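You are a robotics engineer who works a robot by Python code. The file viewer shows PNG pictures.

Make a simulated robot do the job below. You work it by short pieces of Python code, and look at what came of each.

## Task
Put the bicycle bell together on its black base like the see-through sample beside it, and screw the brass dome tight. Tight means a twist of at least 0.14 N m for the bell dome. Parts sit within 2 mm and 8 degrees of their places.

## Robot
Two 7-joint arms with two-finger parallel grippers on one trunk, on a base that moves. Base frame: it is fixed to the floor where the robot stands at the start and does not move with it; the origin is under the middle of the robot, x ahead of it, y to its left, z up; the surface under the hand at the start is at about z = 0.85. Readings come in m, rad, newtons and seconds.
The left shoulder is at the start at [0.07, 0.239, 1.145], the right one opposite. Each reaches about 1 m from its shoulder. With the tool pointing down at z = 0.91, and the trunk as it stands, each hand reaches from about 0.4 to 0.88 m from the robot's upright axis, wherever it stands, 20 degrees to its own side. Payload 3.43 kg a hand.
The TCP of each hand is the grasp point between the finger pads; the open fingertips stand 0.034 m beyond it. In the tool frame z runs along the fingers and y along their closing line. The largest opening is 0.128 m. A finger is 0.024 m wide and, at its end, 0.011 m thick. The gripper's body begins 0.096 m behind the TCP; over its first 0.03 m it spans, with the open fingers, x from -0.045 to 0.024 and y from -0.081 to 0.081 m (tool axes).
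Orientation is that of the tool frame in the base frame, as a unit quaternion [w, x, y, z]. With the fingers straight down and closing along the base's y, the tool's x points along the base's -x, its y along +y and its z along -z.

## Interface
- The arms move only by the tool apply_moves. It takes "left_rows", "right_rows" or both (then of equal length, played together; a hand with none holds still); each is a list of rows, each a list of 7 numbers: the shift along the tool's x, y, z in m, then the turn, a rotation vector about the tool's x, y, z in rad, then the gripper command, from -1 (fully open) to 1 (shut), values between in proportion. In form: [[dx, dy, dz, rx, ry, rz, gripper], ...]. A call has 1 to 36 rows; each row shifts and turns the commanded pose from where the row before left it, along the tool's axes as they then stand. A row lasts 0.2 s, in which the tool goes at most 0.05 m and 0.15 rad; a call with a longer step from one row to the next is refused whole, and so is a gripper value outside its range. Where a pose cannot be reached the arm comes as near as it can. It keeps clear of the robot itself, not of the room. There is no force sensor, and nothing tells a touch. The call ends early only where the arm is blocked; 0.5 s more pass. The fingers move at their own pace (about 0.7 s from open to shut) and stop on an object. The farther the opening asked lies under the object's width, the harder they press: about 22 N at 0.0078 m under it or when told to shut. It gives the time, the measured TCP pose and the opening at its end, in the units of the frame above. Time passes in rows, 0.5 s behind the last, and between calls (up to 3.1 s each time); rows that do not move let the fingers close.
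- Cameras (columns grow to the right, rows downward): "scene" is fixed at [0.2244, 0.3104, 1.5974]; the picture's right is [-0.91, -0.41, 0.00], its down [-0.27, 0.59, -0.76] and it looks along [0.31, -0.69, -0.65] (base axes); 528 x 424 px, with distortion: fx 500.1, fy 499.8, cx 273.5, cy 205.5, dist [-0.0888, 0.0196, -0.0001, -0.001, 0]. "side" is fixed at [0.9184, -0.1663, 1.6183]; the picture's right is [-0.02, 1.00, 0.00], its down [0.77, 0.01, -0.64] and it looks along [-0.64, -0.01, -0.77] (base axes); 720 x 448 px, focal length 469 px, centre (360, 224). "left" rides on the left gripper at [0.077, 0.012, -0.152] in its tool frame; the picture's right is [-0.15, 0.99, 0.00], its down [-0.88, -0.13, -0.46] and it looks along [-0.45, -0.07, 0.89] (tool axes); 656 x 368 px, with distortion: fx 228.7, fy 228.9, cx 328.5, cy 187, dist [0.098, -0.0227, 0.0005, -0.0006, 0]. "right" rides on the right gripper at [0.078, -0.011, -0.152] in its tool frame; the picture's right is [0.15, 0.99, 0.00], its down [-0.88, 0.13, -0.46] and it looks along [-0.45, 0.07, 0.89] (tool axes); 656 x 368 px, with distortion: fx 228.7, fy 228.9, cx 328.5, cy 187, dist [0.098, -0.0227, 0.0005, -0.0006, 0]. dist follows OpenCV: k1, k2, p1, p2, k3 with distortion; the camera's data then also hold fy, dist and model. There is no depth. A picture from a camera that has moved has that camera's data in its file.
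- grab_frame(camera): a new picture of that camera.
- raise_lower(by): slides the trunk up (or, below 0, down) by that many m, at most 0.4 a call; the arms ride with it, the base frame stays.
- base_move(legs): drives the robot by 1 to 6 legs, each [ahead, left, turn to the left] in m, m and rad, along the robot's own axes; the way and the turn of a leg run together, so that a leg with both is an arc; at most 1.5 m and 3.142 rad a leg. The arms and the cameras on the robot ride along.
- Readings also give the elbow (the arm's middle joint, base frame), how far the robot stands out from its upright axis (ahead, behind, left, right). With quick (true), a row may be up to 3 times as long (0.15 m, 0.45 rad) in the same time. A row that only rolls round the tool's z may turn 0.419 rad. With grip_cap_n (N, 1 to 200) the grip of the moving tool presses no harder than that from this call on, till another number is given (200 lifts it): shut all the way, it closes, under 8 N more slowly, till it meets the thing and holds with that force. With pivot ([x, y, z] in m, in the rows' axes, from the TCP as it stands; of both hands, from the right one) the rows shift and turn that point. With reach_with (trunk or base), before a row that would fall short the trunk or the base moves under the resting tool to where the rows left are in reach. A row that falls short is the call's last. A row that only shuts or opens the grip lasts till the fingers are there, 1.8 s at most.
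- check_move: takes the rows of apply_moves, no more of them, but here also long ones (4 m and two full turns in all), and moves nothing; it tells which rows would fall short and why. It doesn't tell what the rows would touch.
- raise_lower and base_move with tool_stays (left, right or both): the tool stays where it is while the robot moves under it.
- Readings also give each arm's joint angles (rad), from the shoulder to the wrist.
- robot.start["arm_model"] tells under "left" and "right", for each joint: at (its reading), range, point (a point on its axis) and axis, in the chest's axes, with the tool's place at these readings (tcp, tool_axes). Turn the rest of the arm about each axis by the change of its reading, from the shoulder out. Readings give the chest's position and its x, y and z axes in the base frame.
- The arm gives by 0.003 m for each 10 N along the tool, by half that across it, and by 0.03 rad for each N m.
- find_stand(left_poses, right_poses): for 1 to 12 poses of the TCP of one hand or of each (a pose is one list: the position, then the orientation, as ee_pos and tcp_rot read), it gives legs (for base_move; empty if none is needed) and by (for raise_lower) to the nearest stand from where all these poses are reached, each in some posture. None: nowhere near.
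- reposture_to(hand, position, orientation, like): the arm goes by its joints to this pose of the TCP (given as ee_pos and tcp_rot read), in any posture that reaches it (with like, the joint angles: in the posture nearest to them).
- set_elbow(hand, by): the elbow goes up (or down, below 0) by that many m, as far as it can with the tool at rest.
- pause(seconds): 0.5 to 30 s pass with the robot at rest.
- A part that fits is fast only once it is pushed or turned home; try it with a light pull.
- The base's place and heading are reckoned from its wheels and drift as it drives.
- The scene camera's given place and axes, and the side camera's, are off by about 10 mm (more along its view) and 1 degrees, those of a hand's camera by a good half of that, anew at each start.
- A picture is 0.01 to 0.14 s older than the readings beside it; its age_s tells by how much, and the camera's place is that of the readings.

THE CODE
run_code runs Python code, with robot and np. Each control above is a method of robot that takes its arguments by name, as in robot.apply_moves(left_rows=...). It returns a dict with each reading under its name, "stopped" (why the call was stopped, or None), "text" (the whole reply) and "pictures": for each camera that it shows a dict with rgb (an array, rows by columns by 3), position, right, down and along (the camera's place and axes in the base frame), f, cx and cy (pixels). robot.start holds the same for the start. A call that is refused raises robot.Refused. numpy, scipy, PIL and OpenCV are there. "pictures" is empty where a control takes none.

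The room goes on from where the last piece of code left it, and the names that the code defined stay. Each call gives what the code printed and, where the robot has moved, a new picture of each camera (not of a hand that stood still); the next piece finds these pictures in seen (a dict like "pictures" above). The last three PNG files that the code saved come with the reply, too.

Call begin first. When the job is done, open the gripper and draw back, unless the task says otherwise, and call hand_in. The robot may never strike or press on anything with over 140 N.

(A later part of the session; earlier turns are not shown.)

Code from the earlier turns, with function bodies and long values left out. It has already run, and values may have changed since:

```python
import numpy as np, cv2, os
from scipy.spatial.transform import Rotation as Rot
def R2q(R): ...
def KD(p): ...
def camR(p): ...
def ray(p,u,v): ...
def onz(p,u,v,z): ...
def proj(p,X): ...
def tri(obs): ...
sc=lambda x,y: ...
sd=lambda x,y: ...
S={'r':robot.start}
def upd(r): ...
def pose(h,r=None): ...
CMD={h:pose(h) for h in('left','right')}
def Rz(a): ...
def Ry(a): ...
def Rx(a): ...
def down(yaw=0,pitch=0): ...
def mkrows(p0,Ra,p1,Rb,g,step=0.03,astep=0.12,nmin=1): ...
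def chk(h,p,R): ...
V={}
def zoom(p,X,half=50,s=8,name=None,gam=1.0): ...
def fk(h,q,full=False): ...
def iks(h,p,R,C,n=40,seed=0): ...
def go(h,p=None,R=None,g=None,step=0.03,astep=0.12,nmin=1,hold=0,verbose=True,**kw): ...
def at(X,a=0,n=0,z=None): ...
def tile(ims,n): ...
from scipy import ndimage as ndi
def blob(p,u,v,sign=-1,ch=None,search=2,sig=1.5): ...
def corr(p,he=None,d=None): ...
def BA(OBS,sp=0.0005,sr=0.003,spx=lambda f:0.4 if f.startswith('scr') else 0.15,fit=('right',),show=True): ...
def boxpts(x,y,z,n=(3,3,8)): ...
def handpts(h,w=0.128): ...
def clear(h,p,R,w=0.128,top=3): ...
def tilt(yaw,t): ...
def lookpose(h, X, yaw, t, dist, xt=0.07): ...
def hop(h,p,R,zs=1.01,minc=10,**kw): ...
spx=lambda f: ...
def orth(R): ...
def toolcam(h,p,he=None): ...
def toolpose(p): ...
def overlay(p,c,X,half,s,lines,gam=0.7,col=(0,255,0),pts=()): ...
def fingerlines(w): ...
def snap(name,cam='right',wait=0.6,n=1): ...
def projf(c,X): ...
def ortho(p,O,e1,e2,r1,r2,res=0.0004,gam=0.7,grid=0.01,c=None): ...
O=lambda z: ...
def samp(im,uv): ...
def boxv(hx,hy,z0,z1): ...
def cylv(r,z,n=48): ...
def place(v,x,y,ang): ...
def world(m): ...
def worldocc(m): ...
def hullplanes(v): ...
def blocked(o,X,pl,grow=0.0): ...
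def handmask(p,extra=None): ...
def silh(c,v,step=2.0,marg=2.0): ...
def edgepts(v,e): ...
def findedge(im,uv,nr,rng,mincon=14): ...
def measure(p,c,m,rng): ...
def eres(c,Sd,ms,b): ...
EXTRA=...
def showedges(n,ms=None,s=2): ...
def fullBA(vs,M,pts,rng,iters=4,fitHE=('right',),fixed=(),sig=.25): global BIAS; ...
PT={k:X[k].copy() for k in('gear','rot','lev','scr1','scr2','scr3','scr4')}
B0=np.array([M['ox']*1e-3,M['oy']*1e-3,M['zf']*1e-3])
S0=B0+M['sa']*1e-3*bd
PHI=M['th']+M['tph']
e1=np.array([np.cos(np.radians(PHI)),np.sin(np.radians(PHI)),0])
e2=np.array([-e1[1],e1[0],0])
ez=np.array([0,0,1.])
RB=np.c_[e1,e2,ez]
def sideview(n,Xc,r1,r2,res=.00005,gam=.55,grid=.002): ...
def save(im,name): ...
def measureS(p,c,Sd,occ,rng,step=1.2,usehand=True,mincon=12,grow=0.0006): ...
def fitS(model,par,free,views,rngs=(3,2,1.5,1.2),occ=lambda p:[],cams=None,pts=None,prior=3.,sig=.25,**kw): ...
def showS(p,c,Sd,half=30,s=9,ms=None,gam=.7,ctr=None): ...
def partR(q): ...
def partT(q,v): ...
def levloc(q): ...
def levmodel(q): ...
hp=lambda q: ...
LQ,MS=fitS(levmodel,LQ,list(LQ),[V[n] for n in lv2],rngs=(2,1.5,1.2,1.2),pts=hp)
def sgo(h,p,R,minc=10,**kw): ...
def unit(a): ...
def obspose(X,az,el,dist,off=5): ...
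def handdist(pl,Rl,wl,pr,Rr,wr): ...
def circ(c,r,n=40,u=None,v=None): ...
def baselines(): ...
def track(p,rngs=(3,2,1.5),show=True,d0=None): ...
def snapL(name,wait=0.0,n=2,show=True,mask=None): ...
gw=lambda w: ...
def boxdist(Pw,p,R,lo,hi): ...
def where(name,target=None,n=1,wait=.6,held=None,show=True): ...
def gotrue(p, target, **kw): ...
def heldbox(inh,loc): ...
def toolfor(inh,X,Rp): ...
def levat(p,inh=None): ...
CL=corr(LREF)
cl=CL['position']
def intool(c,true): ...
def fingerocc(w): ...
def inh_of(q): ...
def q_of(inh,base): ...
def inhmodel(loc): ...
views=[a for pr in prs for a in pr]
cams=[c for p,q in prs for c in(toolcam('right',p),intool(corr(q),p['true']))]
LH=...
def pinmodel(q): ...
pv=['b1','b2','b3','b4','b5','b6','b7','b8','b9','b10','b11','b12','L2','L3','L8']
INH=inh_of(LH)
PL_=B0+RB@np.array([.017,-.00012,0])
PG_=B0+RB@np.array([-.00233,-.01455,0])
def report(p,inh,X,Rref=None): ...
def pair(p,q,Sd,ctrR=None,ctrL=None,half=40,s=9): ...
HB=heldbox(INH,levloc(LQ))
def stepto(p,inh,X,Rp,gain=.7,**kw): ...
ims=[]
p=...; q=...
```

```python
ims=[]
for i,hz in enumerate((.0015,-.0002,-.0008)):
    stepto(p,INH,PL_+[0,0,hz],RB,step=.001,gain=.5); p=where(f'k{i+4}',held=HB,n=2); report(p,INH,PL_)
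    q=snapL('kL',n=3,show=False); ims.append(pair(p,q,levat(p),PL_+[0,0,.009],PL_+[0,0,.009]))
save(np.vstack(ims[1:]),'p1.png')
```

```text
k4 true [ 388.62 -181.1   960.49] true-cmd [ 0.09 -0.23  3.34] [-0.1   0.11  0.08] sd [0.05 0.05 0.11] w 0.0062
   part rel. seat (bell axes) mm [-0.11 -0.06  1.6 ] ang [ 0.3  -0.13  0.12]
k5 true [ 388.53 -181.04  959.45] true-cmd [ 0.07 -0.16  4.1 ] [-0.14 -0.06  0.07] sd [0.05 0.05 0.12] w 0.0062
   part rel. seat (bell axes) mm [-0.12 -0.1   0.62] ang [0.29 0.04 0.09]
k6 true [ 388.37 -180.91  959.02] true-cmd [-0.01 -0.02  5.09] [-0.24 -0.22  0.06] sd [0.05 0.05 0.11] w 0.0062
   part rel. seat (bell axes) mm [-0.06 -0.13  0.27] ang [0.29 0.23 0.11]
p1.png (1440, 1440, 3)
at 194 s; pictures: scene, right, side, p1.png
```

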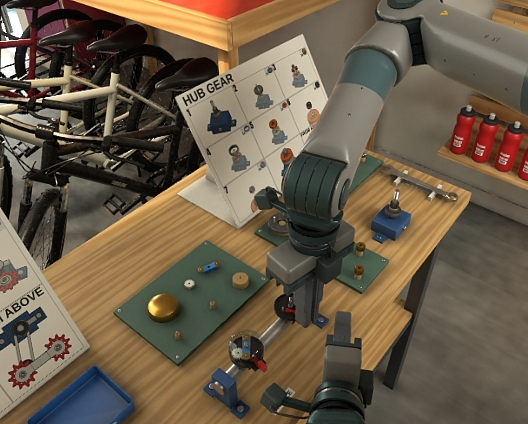

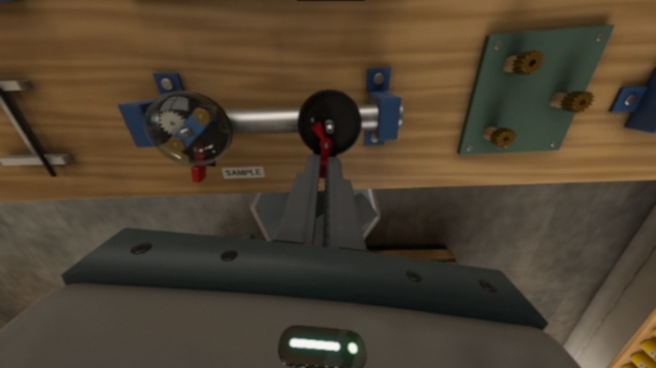

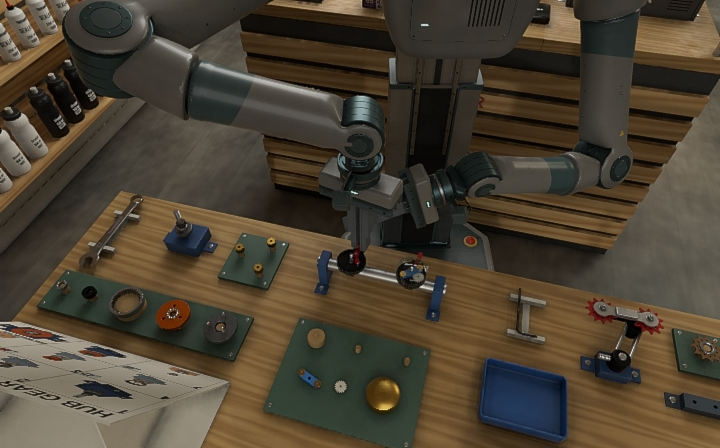

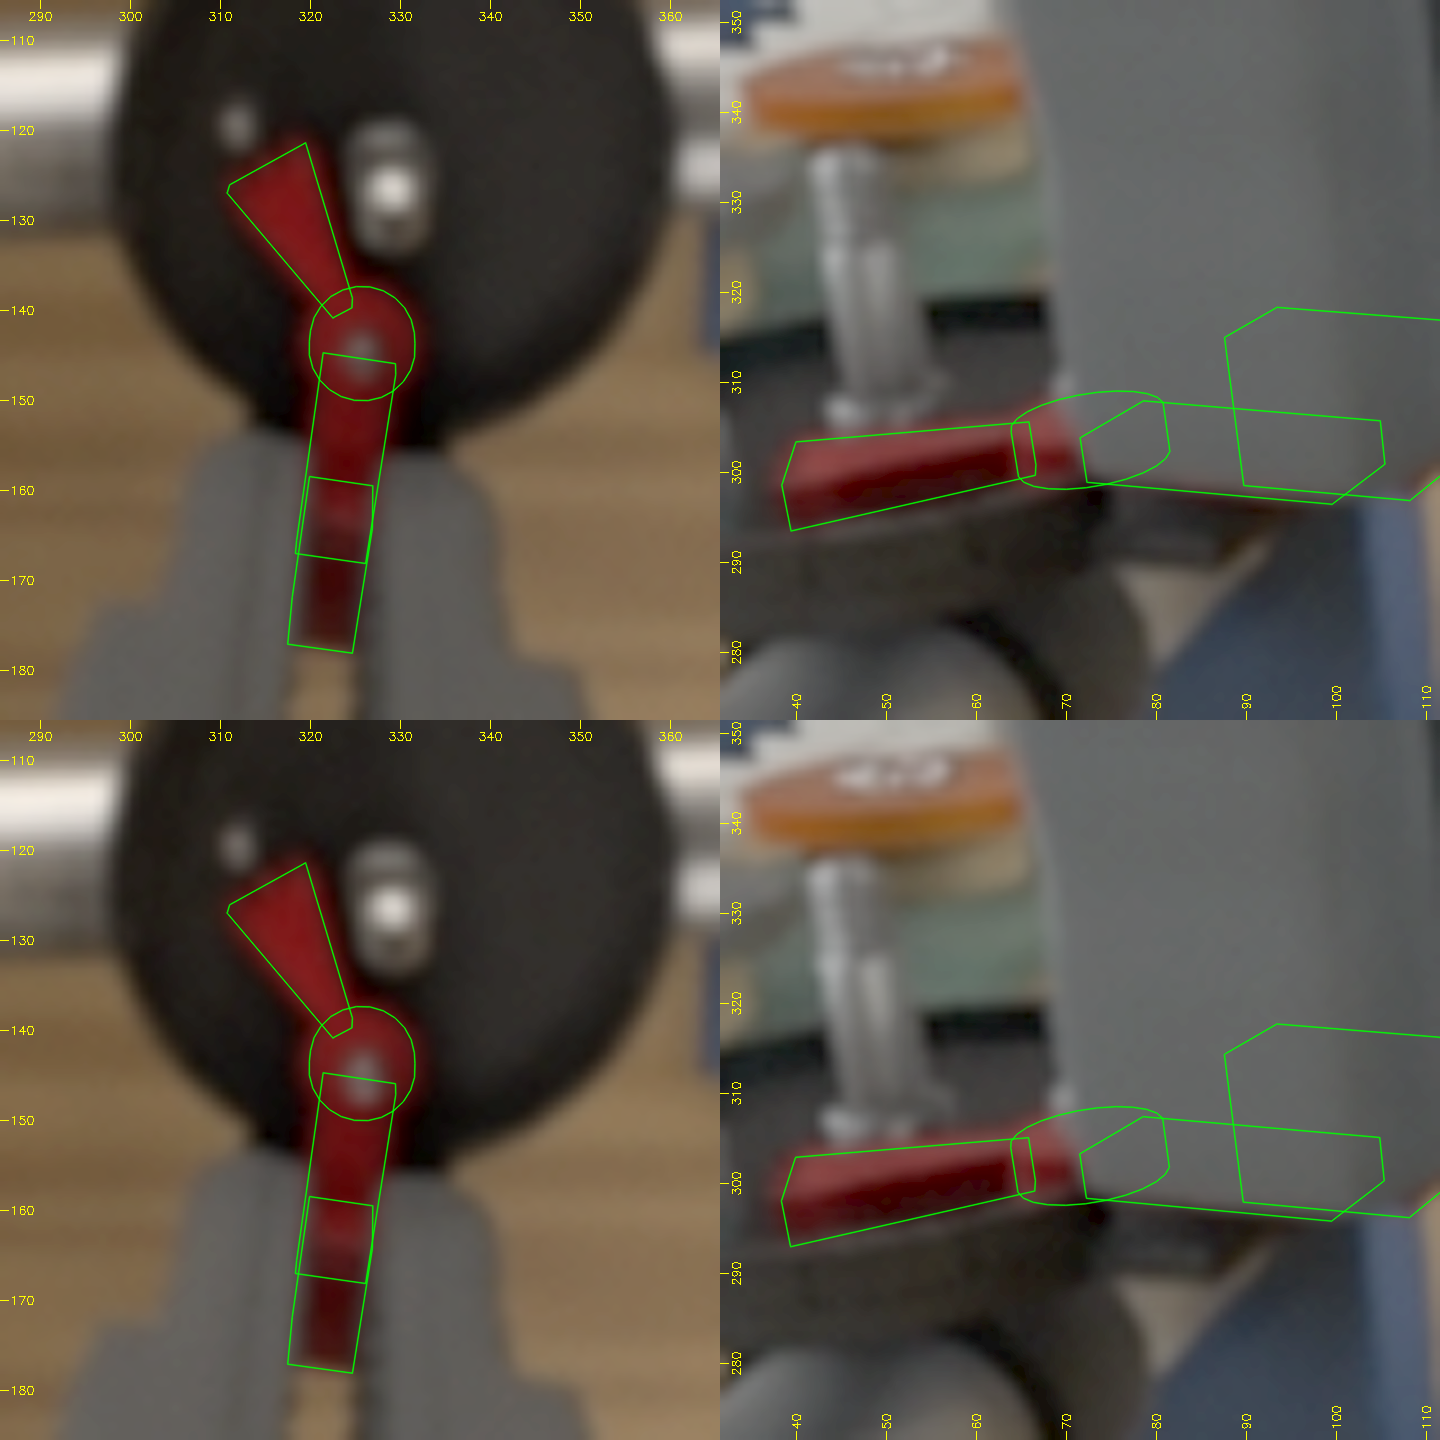

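```python
go('right',CMD['right'][0]+[0,0,.0013],verbose=False); p=where('k7',held=HB); report(p,INH,PL_)
go('right',g=gw(.016),hold=2); 
go('right',CMD['right'][0]+[0,0,.012],step=.004,verbose=False)
go('right',CMD['right'][0]+[0,0,.025],step=.015,verbose=False)
p=where('k8',n=3); q=snapL('k8L',n=4)
LW={**LH,'x':PL_[0]*1e3,'y':PL_[1]*1e3,'z':B0[2]*1e3+.2,'yaw':PHI,'pitch':0.,'roll':0.}
LW,MS=fitS(levmodel,LW,['x','y','z','yaw','pitch'],[p,q],rngs=(2,1.5,1.2))
print((np.array([LW['x'],LW['y'],LW['z']])*1e-3-B0)@RB*1e3,LW['yaw']-PHI)
save(pair(p,q,levmodel(LW),PL_+[0,0,.005],PL_+[0,0,.005],50,8),'p1.png')
```

```text
k7 true [ 388.49 -181.    959.13] true-cmd [ 0.1 -0.1  3.9] [-0.15 -0.07  0.07] sd [0.05 0.05 0.11] w 0.0062
   part rel. seat (bell axes) mm [-0.08 -0.12  0.31] ang [0.3  0.06 0.09]
right at [ 0.389  -0.182   0.9575] err mm [ 0.61 -1.1   2.27] rot err deg [-0.05 -0.08  0.19] w 0.0164
k8 true [ 388.81 -181.54  995.14] true-cmd [ 0.43 -0.64  2.91] [-0.12 -0.01  0.08] sd [0.09 0.08 0.14] w 0.0164
track n 84 med 0.09 d [ 0.7   2.63 -1.  ] [ 0.1  -0.02  0.03] sd [0.09 0.07 0.16]
n 154 med 0.143 x=407.87(0.06) y=-190.41(0.04) z=920.37(0.05) yaw=154.96(0.20) pitch=0.30(0.16)
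[17.0629 -0.0399  0.5458] 0.3089693732595151
p1.png (800, 1600, 3)
at 198 s; pictures: scene, right, side, p1.png
```

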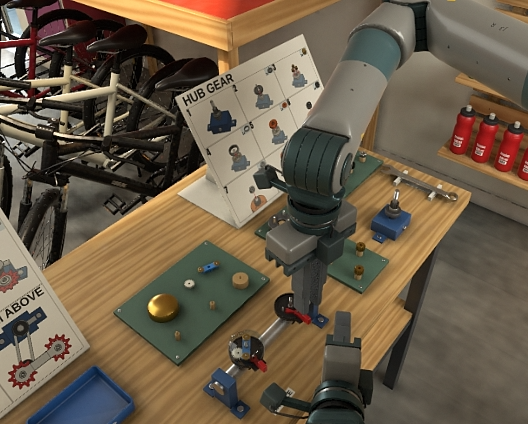

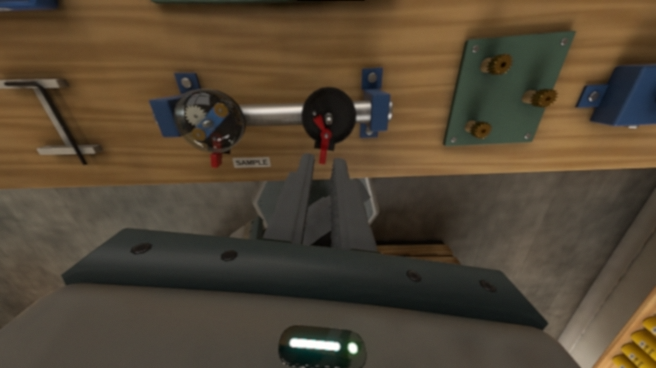

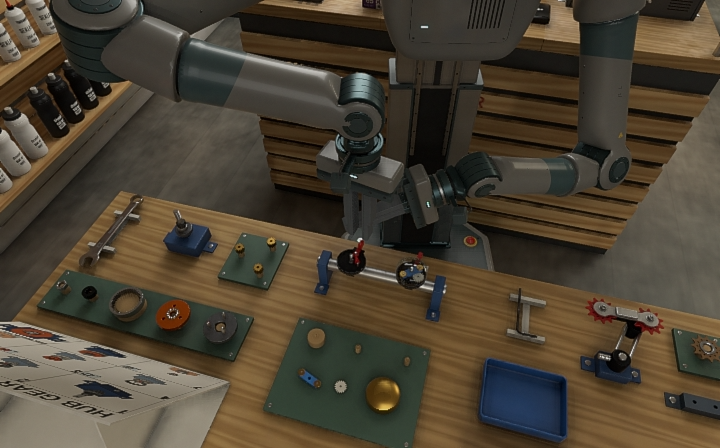

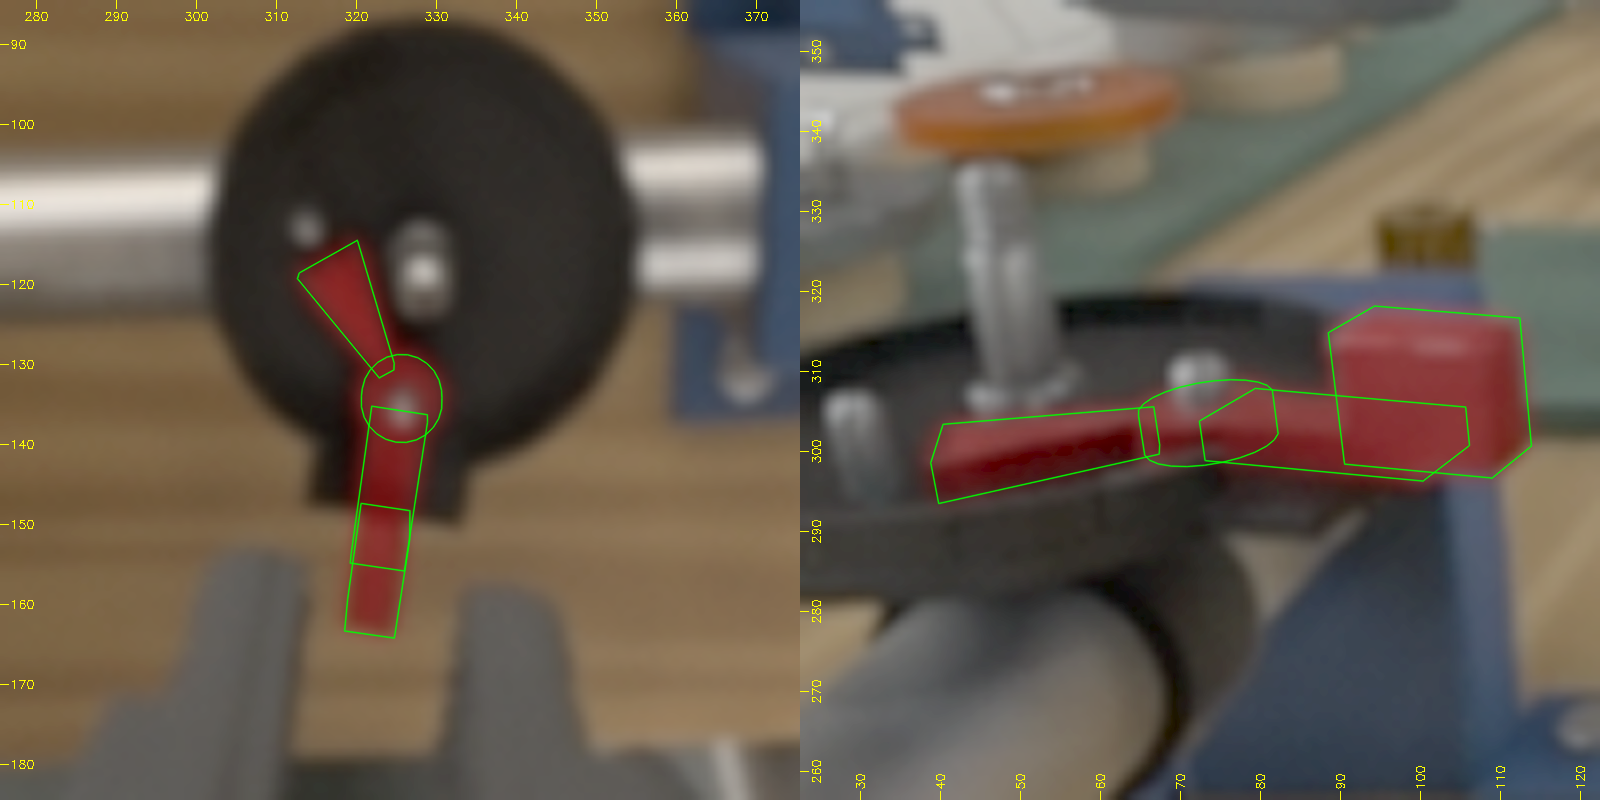

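```python
def lin(im): return (im.astype(np.float32)/255)**2.2
def ringprof(p,c,ctr,u,v,rs,ch=None,n=360):
    t=np.arange(n)*2*np.pi/n
    Xw=ctr+np.array(rs)[:,None,None]*(np.cos(t)[None,:,None]*u+np.sin(t)[None,:,None]*v)
    im=lin(p['rgb']); im=im.mean(2) if ch is None else im[...,ch]
    return t,samp(im,projf(c,Xw)).mean(0)
def phase(t,f,N,w=None):
    w=np.ones_like(f) if w is None else w; f=f-ndi.uniform_filter1d(f,int(round(len(f)/N)),mode='wrap')
    z=(w*f*np.exp(1j*N*t)).sum()/w.sum(); return abs(z),np.degrees(np.angle(z))/N
ex,ey=np.array([1.,0,0]),np.array([0,1.,0])
for n in('t1','t2','m2','c0','c1','g3'):
    t,f=ringprof(V[n],corr(V[n]),PT['gear'],ex,ey,np.linspace(.0088,.0098,5))
    print(n,[(N,round(phase(t,f,N)[0]*1e3,1)) for N in(18,19,20,21,22)],round(phase(t,f,20)[1],1))
SG=S0+RB@np.array([-.00233,-.01455,.009])
for n in('s5','s4'):
    t,f=ringprof(V[n],corr(V[n]),SG,e1,e2,np.linspace(.0088,.0098,5)); w=((t>np.radians(170))&(t<np.radians(340)))*1.
    print(n,[(N,round(phase(t,f,N,w)[0]*1e3,1)) for N in(18,19,20,21,22)],round(phase(t,f,20,w)[1],1))
def gearloc(q): return {'big':np.vstack([cylv(q['r'],q['h0'],40),cylv(q['r'],q['h'],40)])}
GQ=dict(x=PT['gear'][0]*1e3,y=PT['gear'][1]*1e3,z=858.1,yaw=0.,pitch=0.,roll=0.,r=9.5,h0=4.6,h=8.8)
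gearmodel=lambda q:{k:partT(q,v) for k,v in gearloc(q).items()}
GQ,MS=fitS(gearmodel,GQ,['x','y','r','h','h0'],[V[n] for n in('m1','m2','m3','c0','c1','c2','c3','c4','c5','t1','g1','g2','g3','b1','b3','s4','s5')],rngs=(2,1.5))
```

```text
t1 [(18, np.float64(23.8)), (19, np.float64(5.8)), (20, np.float64(3.9)), (21, np.float64(1.4)), (22, np.float64(0.4))] 8.1
t2 [(18, np.float64(23.7)), (19, np.float64(4.3)), (20, np.float64(3.1)), (21, np.float64(0.8)), (22, np.float64(0.4))] 7.4
m2 [(18, np.float64(13.8)), (19, np.float64(0.6)), (20, np.float64(4.1)), (21, np.float64(0.6)), (22, np.float64(0.7))] -8.1
c0 [(18, np.float64(10.5)), (19, np.float64(0.8)), (20, np.float64(1.6)), (21, np.float64(0.3)), (22, np.float64(0.4))] 6.5
c1 [(18, np.float64(10.1)), (19, np.float64(1.3)), (20, np.float64(0.8)), (21, np.float64(0.2)), (22, np.float64(0.2))] 4.0
g3 [(18, np.float64(13.7)), (19, np.float64(1.1)), (20, np.float64(0.9)), (21, np.float64(0.3)), (22, np.float64(0.2))] 3.2
s5 [(18, np.float64(21.3)), (19, np.float64(10.2)), (20, np.float64(2.6)), (21, np.float64(5.1)), (22, np.float64(1.4))] -4.7
s4 [(18, np.float64(9.8)), (19, np.float64(8.9)), (20, np.float64(3.1)), (21, np.float64(1.8)), (22, np.float64(2.4))] 3.7
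n 687 med 0.177 x=631.52(0.03) y=-209.01(0.02) r=8.78(0.02) h=8.83(0.07) h0=8.99(0.07)
at 198 s; pictures: none, as the robot has not moved
```

```python
GC=np.array([.6316,-.20905,.8669])
phs=[]
for n in('t1','m2','c0','c1','g3'):
    t,f=ringprof(V[n],corr(V[n]),GC,ex,ey,np.linspace(.0088,.0098,5)); phs.append(phase(t,f,18)[1])
print('mat gear tooth at',np.round(phs,1))
for n in('s5','s4'):
    t,f=ringprof(V[n],corr(V[n]),SG,e1,e2,np.linspace(.0088,.0098,5)); w=((t>np.radians(170))&(t<np.radians(340)))*1.
    print('sample tooth at (bell frame)',phase(t,f,18,w))
ph=float(np.degrees(np.angle(np.mean(np.exp(1j*np.radians(phs)*18))))/18)
cands=[ph+10+20*k-90 for k in range(-6,2)]; print(ph,cands)
for yw in cands: print(round(yw,1),clear('right',GC+[0,0,.031],down(yw),.03,4))
EXTRA.pop('lev'); EXTRA['blev']=(*(B0+e1*.038)[:2],.009,.935)
```

```text
mat gear tooth at [-7.1 -7.1 -7.  -7.1 -7.1]
sample tooth at (bell frame) (np.float64(0.02131299831220409), np.float64(-4.886856670537419))
sample tooth at (bell frame) (np.float64(0.009814626958840222), np.float64(-4.537931702408987))
-7.062504763075747 [-207.06250476307576, -187.06250476307576, -167.06250476307576, -147.06250476307576, -127.06250476307575, -107.06250476307575, -87.06250476307575, -67.06250476307575]
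-207.1 [(2.9, 'mat'), (11.7, 'dome'), (12.9, 'table'), (34.7, 'puck')]
-187.1 [(2.9, 'mat'), (12.4, 'dome'), (12.9, 'table'), (41.9, 'puck')]
-167.1 [(2.9, 'mat'), (11.2, 'dome'), (12.9, 'table'), (49.4, 'puck')]
-147.1 [(2.9, 'mat'), (12.9, 'table'), (13.6, 'dome'), (49.8, 'puck')]
-127.1 [(2.9, 'mat'), (12.9, 'table'), (19.2, 'dome'), (42.5, 'puck')]
-107.1 [(2.9, 'mat'), (12.9, 'table'), (27.4, 'dome'), (35.1, 'puck')]
-87.1 [(2.9, 'mat'), (12.9, 'table'), (21.2, 'dome'), (32.9, 'puck')]
-67.1 [(2.9, 'mat'), (12.9, 'table'), (14.8, 'dome'), (35.3, 'puck')]
at 198 s; pictures: none, as the robot has not moved
```

```python
RG=down(-107.06); tg=np.array([GC[0],GC[1],.8581+.0053+.034])+RG[:,0]*.003
sgo('right',CMD['right'][0]+[0.03,0,.02],CMD['right'][1],minc=5,verbose=False)
sgo('right',[.55,-.21,1.01],down(-150),g=gw(.030),astep=.14,verbose=False)
sgo('right',tg+[0,0,.05],RG,verbose=False)
p=where('ga',(tg+[0,0,.05],RG))
gotrue(p,(tg+[0,0,.012],RG),step=.012); p=where('gb',(tg+[0,0,.012],RG))
gotrue(p,(tg+[0,0,.001],RG),step=.004); p=where('gc',(tg,RG),n=2)
def gearlines(ctr,Rp,ph,r=.0103): return [circ(ctr,r,u=Rp[:,0],v=Rp[:,1]),circ(ctr,.0018,u=Rp[:,0],v=Rp[:,1])]+[[ctr+Rp@unit(ph+20*k)*r*.9,ctr+Rp@unit(ph+20*k)*r*1.1] for k in range(18)]
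save(overlay(p,corr(p),GC,35,12,gearlines(GC,np.eye(3),ph)),'p1.png')
```

```text
ga true [ 633.04 -206.35  949.97] true-cmd [ 0.56 -0.16  2.57] [ 0.18  0.38 -0.01] sd [0.18 0.29 0.22] w 0.0303
   to go (tool axes) mm [-0.01 -0.57  2.57] deg [-0.42 -0.06 -0.01]
gb true [ 632.21 -205.57  909.21] true-cmd [0.3  0.45 2.38] [0.07 0.14 0.03] sd [0.28 0.6  0.29] w 0.0303
   to go (tool axes) mm [-0.51  0.43 -0.18] deg [0.27 0.04 0.04]
gc true [ 632.01 -206.99  898.39] true-cmd [-0.17 -0.36  2.37] [-0.14 -0.11  0.06] sd [0.26 0.61 0.25] w 0.0303
   to go (tool axes) mm [0.91 0.21 0.98] deg [0.29 0.12 0.03]
p1.png (840, 840, 3)
at 207 s; pictures: scene, right, side, p1.png
```

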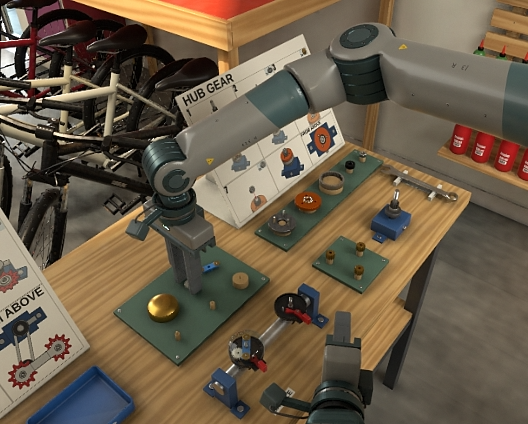

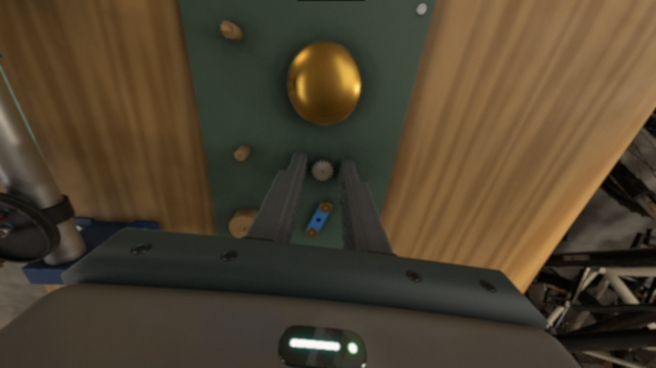

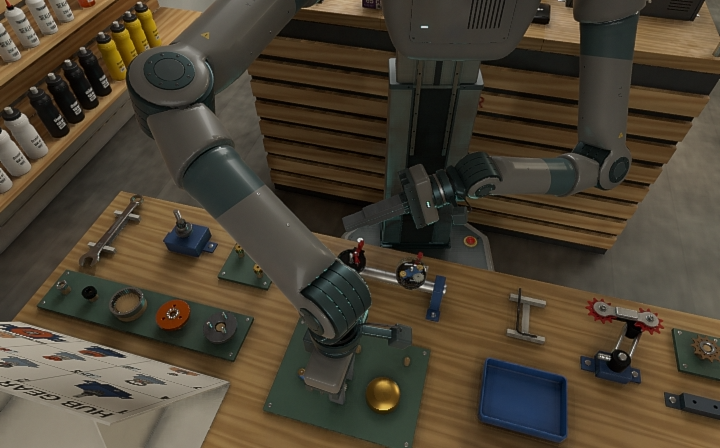

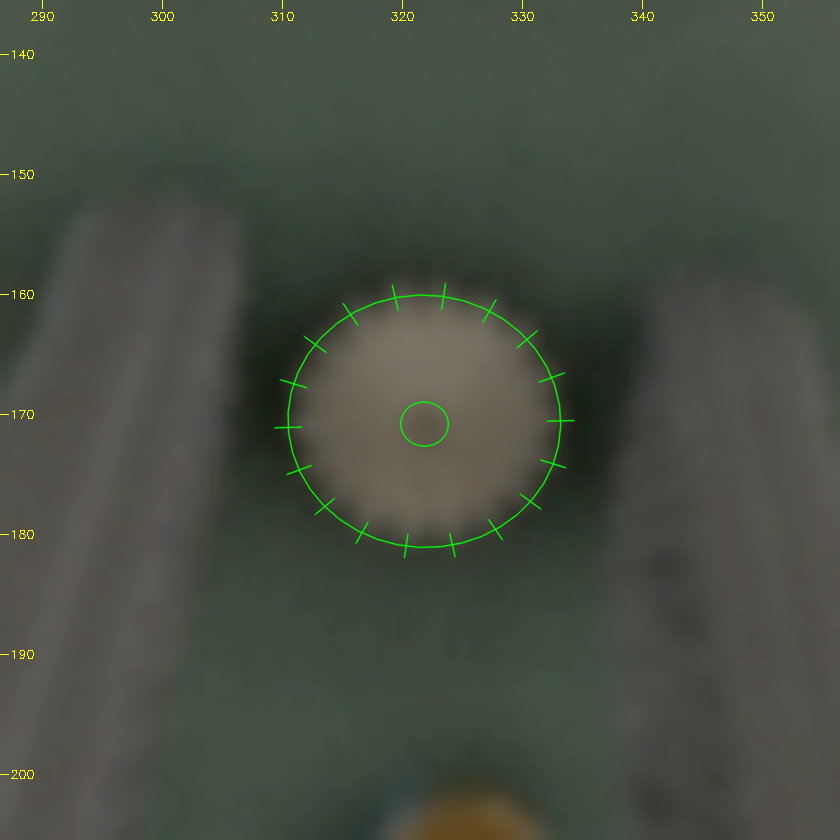

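```python
go('right',CMD['right'][0]+RG@np.array([0,.0002,.001]),g=gw(.024),hold=1,verbose=False); p=where('gd',(tg,RG),n=2)
go('right',g=1.,hold=3,grip_cap_n=12); p=where('ge',(tg,RG),n=3)
save(np.hstack([overlay(V[n],corr(V[n]),GC,30,12,gearlines(GC,np.eye(3),ph),.5) for n in('gd','ge')]),'p1.png')
```

```text
gd true [ 632.   -207.41  897.82] true-cmd [-0.38 -0.72  2.8 ] [ 0.04 -0.09 -0.01] sd [0.24 0.58 0.23] w 0.0239
   to go (tool axes) mm [1.31 0.1  0.42] deg [ 0.22 -0.05 -0.03]
right at [ 0.6309 -0.2077  0.8998] err mm [-1.48 -1.01  4.78] rot err deg [-0.05 -0.09  0.  ] w 0.0185
ge true [ 631.57 -207.47  897.62] true-cmd [-0.81 -0.79  2.6 ] [ 0.12  0.02 -0.01] sd [0.24 0.59 0.24] w 0.0185
   to go (tool axes) mm [1.5  0.49 0.22] deg [ 0.09 -0.09 -0.04]
p1.png (720, 1440, 3)
at 210 s; pictures: scene, right, side, p1.png
```

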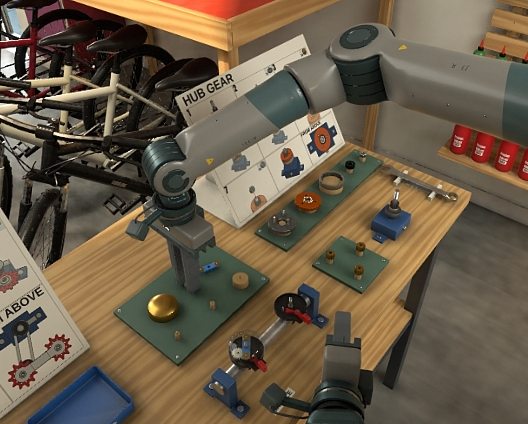

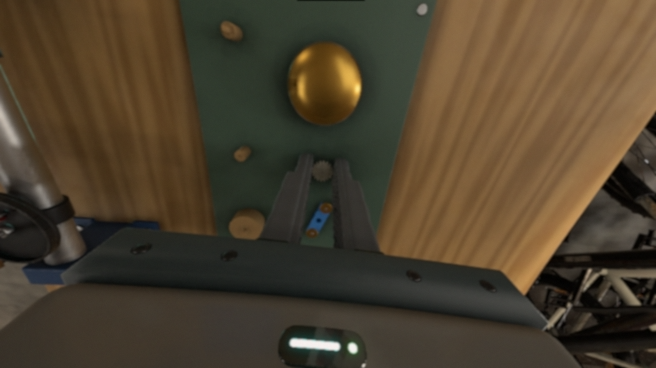

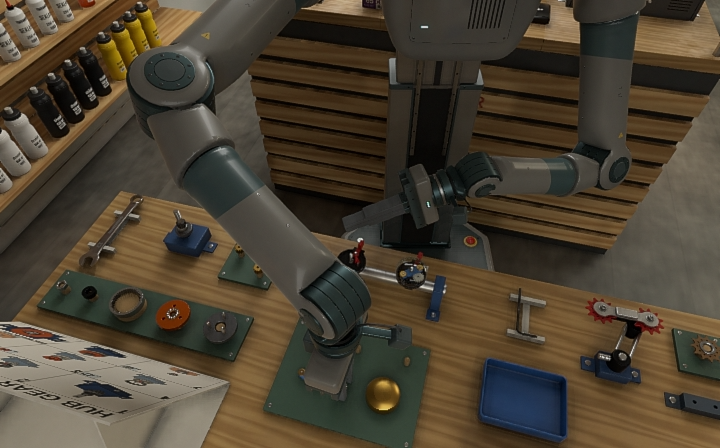

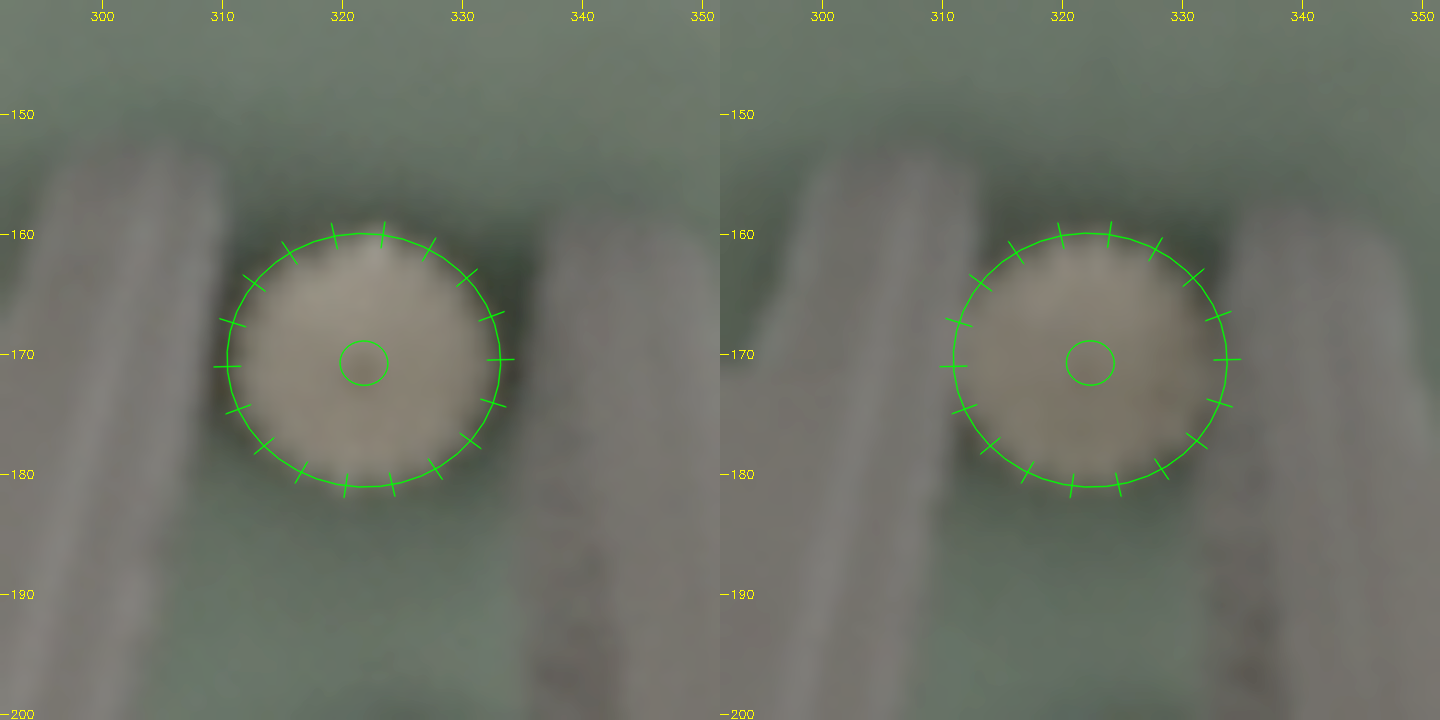

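```python
tp,tR=V['ge']['true']
ING=(tR.T@(GC-[0,0,.0088]-tp),tR.T@Rz(-107.06)); ING[0][1]=0.; print(ING[0]*1e3)
GH=[(cylv(.011,0,12)*[1,1,1]+[0,0,z]) for z in(0,.009)]; GH=[np.vstack(GH)@ING[1].T+ING[0]]
go('right',CMD['right'][0]+[0,0,.015],step=.005,verbose=False); go('right',CMD['right'][0]+[0,0,.12],verbose=False)
print(S['r']['right_width'])
INSP=cl+.088*(unit(-80)*np.cos(np.radians(6))+ez*np.sin(np.radians(6))); print(INSP,projf(CL,INSP))
T=toolfor(ING,INSP,Rz(-80)@Ry(50)); print(handdist(*CMD['left'],0,*T,.02),T[0],clear('right',*T,.02))
sgo('right',*toolfor(ING,B0+[0.01,0,.10],Rz(-85)@Ry(10)))
sgo('right',*toolfor(ING,INSP+[0.01,-.04,.01],Rz(-80)@Ry(45)),step=.02); sgo('right',*T,step=.015)
p=where('gi',held=GH,n=2); q=snapL('giL',n=4)
tp,tR=p['true']; Rl_=tR@ING[1]; Ol=tp+tR@ING[0]
save(np.rot90(zoom(corr(q),Ol+Rl_[:,2]*.004,70,7,gam=.6)),'p1.png')
save(np.hstack([ortho(q,Ol+Rl_[:,2]*z,Rl_[:,0],Rl_[:,1],(-.016,.016),(-.016,.016),.00004,.55,.002) for z in(0,.0046)]),'p2.png')
```

```text
[-1.5576  0.     39.5179]
0.0185
[ 0.3815 -0.1118  0.9981] [435.7117  75.0008]
19 [ 0.3865 -0.1407  1.0246] [(43.0, 'sample'), (70.3, 'slev'), (75.7, 'base')]
right at [ 0.4336 -0.2056  1.0628] err mm [-0.08 -2.48  3.79] rot err deg [ 0.05  0.08 -0.23] w 0.0185
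right at [ 0.3964 -0.1801  1.0412] err mm [ 0.34 -1.82  4.11] rot err deg [ 0.17  0.08 -0.23] w 0.0185
right at [ 0.3851 -0.1432  1.0285] err mm [-1.38 -2.53  3.86] rot err deg [-0.01  0.4  -0.16] w 0.0185
gi true [ 386.99 -142.02 1028.1 ] true-cmd [ 0.51 -1.36  3.46] [ 0.06  0.61 -0.1 ] sd [0.45 0.46 0.49] w 0.0185
track n 55 med 0.11 d [ 0.61  2.41 -1.15] [ 0.16 -0.04  0.03] sd [0.11 0.08 0.18]
p1.png (980, 980, 3)
p2.png (800, 1600, 3)
at 219 s; pictures: scene, right, side, p1.png, p2.png
```

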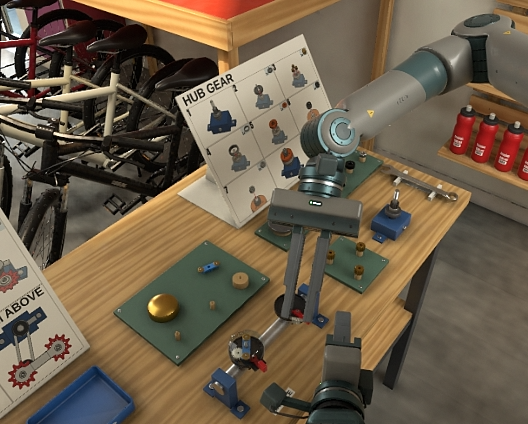

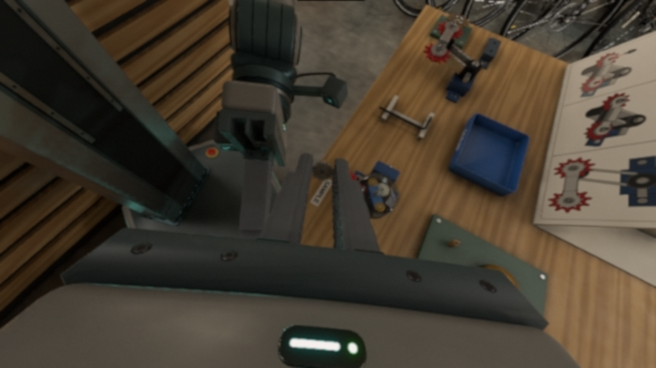

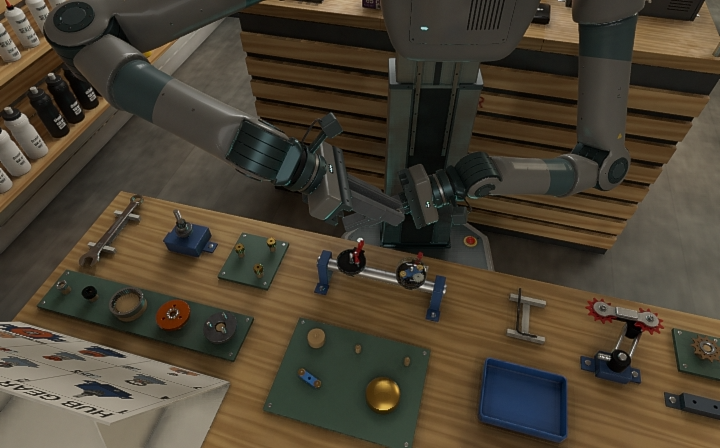

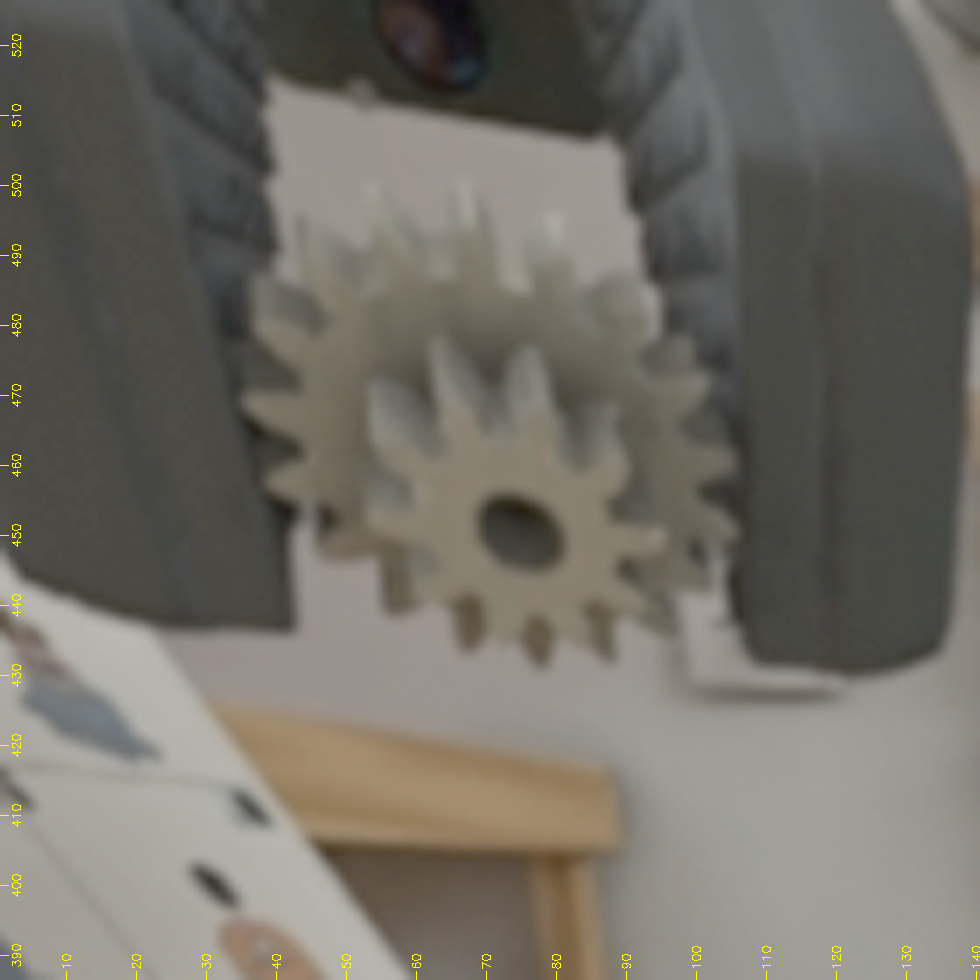

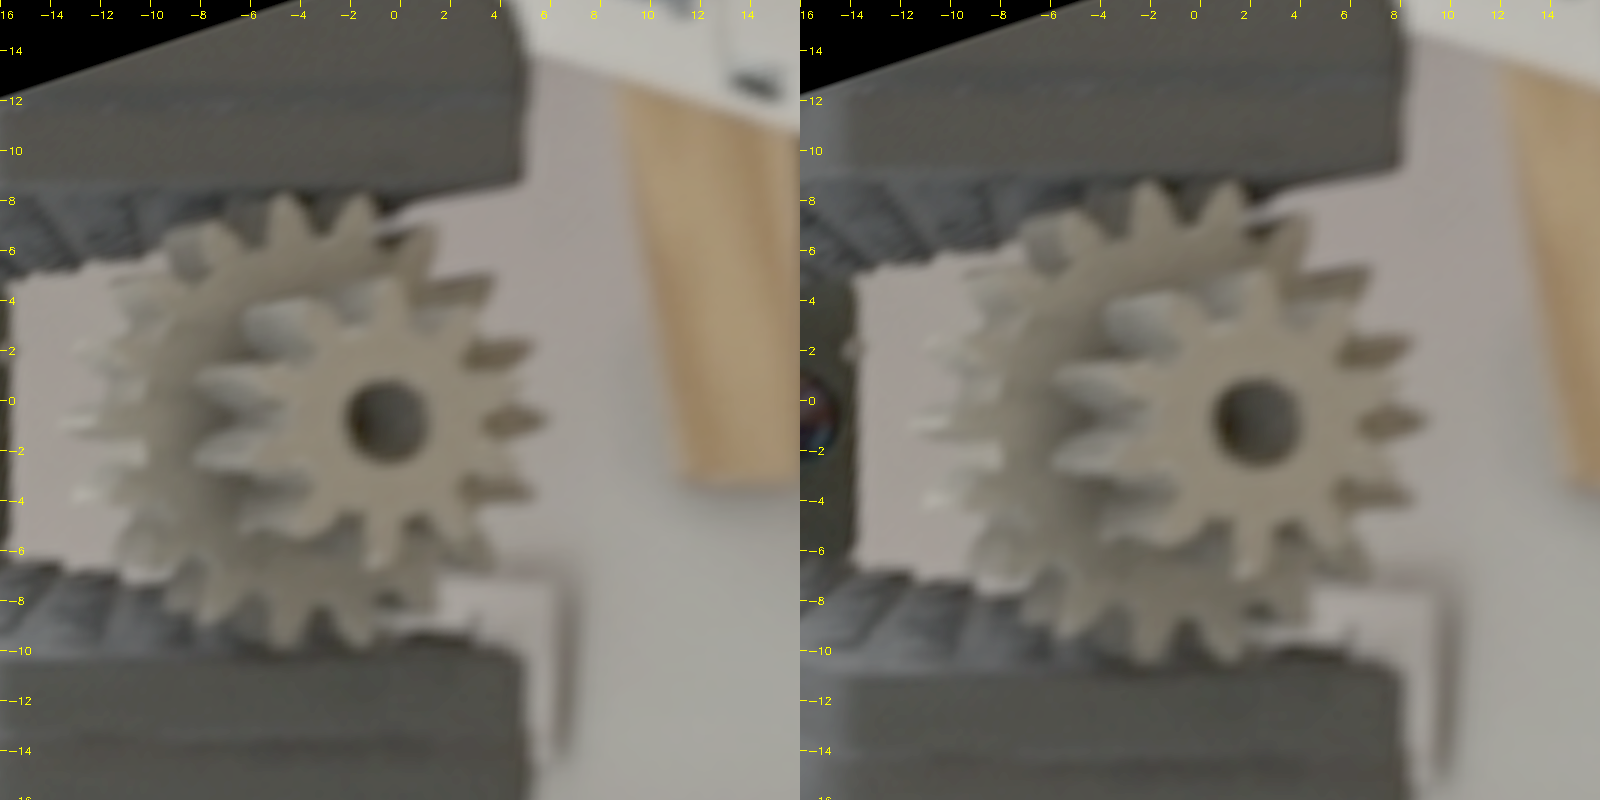

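```python
def gearpoly(N,rt,rr,ph,wt=.3,wr=.95):
    P_=[]
    for k in range(N):
        a=ph+360*k/N; u=unit(a)[:2]; v=unit(a+90)[:2]; rm=(rt+rr)/2+.1
        P_+=[u*rr-v*wr,u*rm-v*(wr*.8),u*rt-v*wt,u*rt+v*wt,u*rm+v*(wr*.8),u*rr+v*wr]
    return np.array(P_+P_[:1])*1e-3
def gearwire(o,Rp,top=True,bot=True):
    big=gearpoly(18,9.8,7.8,0); pin=gearpoly(10,5.85,3.8,18,wr=.8); L=[]
    if top: L+=[np.c_[big,np.full(len(big),.0088)],circ(np.array([0,0,.0088]),.0017,u=ex,v=ey)]
    if bot: L+=[np.c_[pin,np.zeros(len(pin))],np.array([[0,0,0],[0,0,.0088]])]
    return [l@Rp.T+o for l in L]
def partpose(p,inh): tp,tR=p['true']; return tp+tR@inh[0],tR@inh[1]
def gpair(p,q,inh,half=28,s=13,wire=True):
    o,Rp=partpose(p,inh)
    return np.hstack([overlay(p,corr(p),o+[0,0,.008],half,s,gearwire(o,Rp,True,False) if wire else [],.55),np.rot90(overlay(q,corr(q),o,half,s,gearwire(o,Rp)+baselines()[3:4]+[[PG_,PG_+[0,0,.0084]]] if wire else [],.55))])
RGp=RB@Rz(250-180)
sgo('right',*toolfor(ING,B0+[0.02,0,.10],Rz(-85)@Ry(20)),step=.02,verbose=False)
T=toolfor(ING,PG_+[0,0,.06],RGp); sgo('right',T[0]-[.0005,-.0005,.003],T[1],verbose=False)
p=where('m0',T,held=GH)
T=toolfor(ING,PG_+[0,0,.03],RGp); gotrue(p,T,step=.015); p=where('m1_',T,held=GH); report(p,ING,PG_,RGp)
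T=toolfor(ING,PG_+[0,0,.0135],RGp); gotrue(p,T,step=.006); p=where('m2_',T,held=GH,n=4); report(p,ING,PG_,RGp)
q=snapL('m2L',n=4)
save(np.vstack([gpair(p,q,ING),gpair(p,q,ING,wire=False)]),'p1.png')
```

```text
m0 true [ 432.73 -184.07 1019.42] true-cmd [ 0.6  -0.07  3.07] [-0.11  0.18  0.29] sd [0.2  0.37 0.19] w 0.0185
   to go (tool axes) mm [-0.37  0.23  0.08] deg [-0.05  0.2   0.29]
m1_ true [ 432.56 -184.89  988.68] true-cmd [ 0.53 -0.46  2.41] [0.11 0.12 0.13] sd [0.22 0.31 0.21] w 0.0185
   to go (tool axes) mm [ 0.33 -0.23 -0.67] deg [-0.12 -0.19 -0.16]
   part rel. seat (bell axes) mm [-0.07  0.23 29.33] ang [-0.16  0.19 -0.12]
m2_ true [ 431.93 -184.11  973.17] true-cmd [-0.16 -0.07  2.73] [-0.14 -0.09 -0.02] sd [0.24 0.3  0.22] w 0.0185
   to go (tool axes) mm [0.22 0.77 0.33] deg [ 0.33  0.03 -0.15]
   part rel. seat (bell axes) mm [ 0.59  0.04 13.83] ang [-0.15 -0.03  0.33]
track n 53 med 0.08 d [ 0.65  2.66 -1.03] [ 0.15 -0.04  0.04] sd [0.11 0.08 0.17]
p1.png (1456, 1456, 3)
at 226 s; pictures: scene, right, side, p1.png
```

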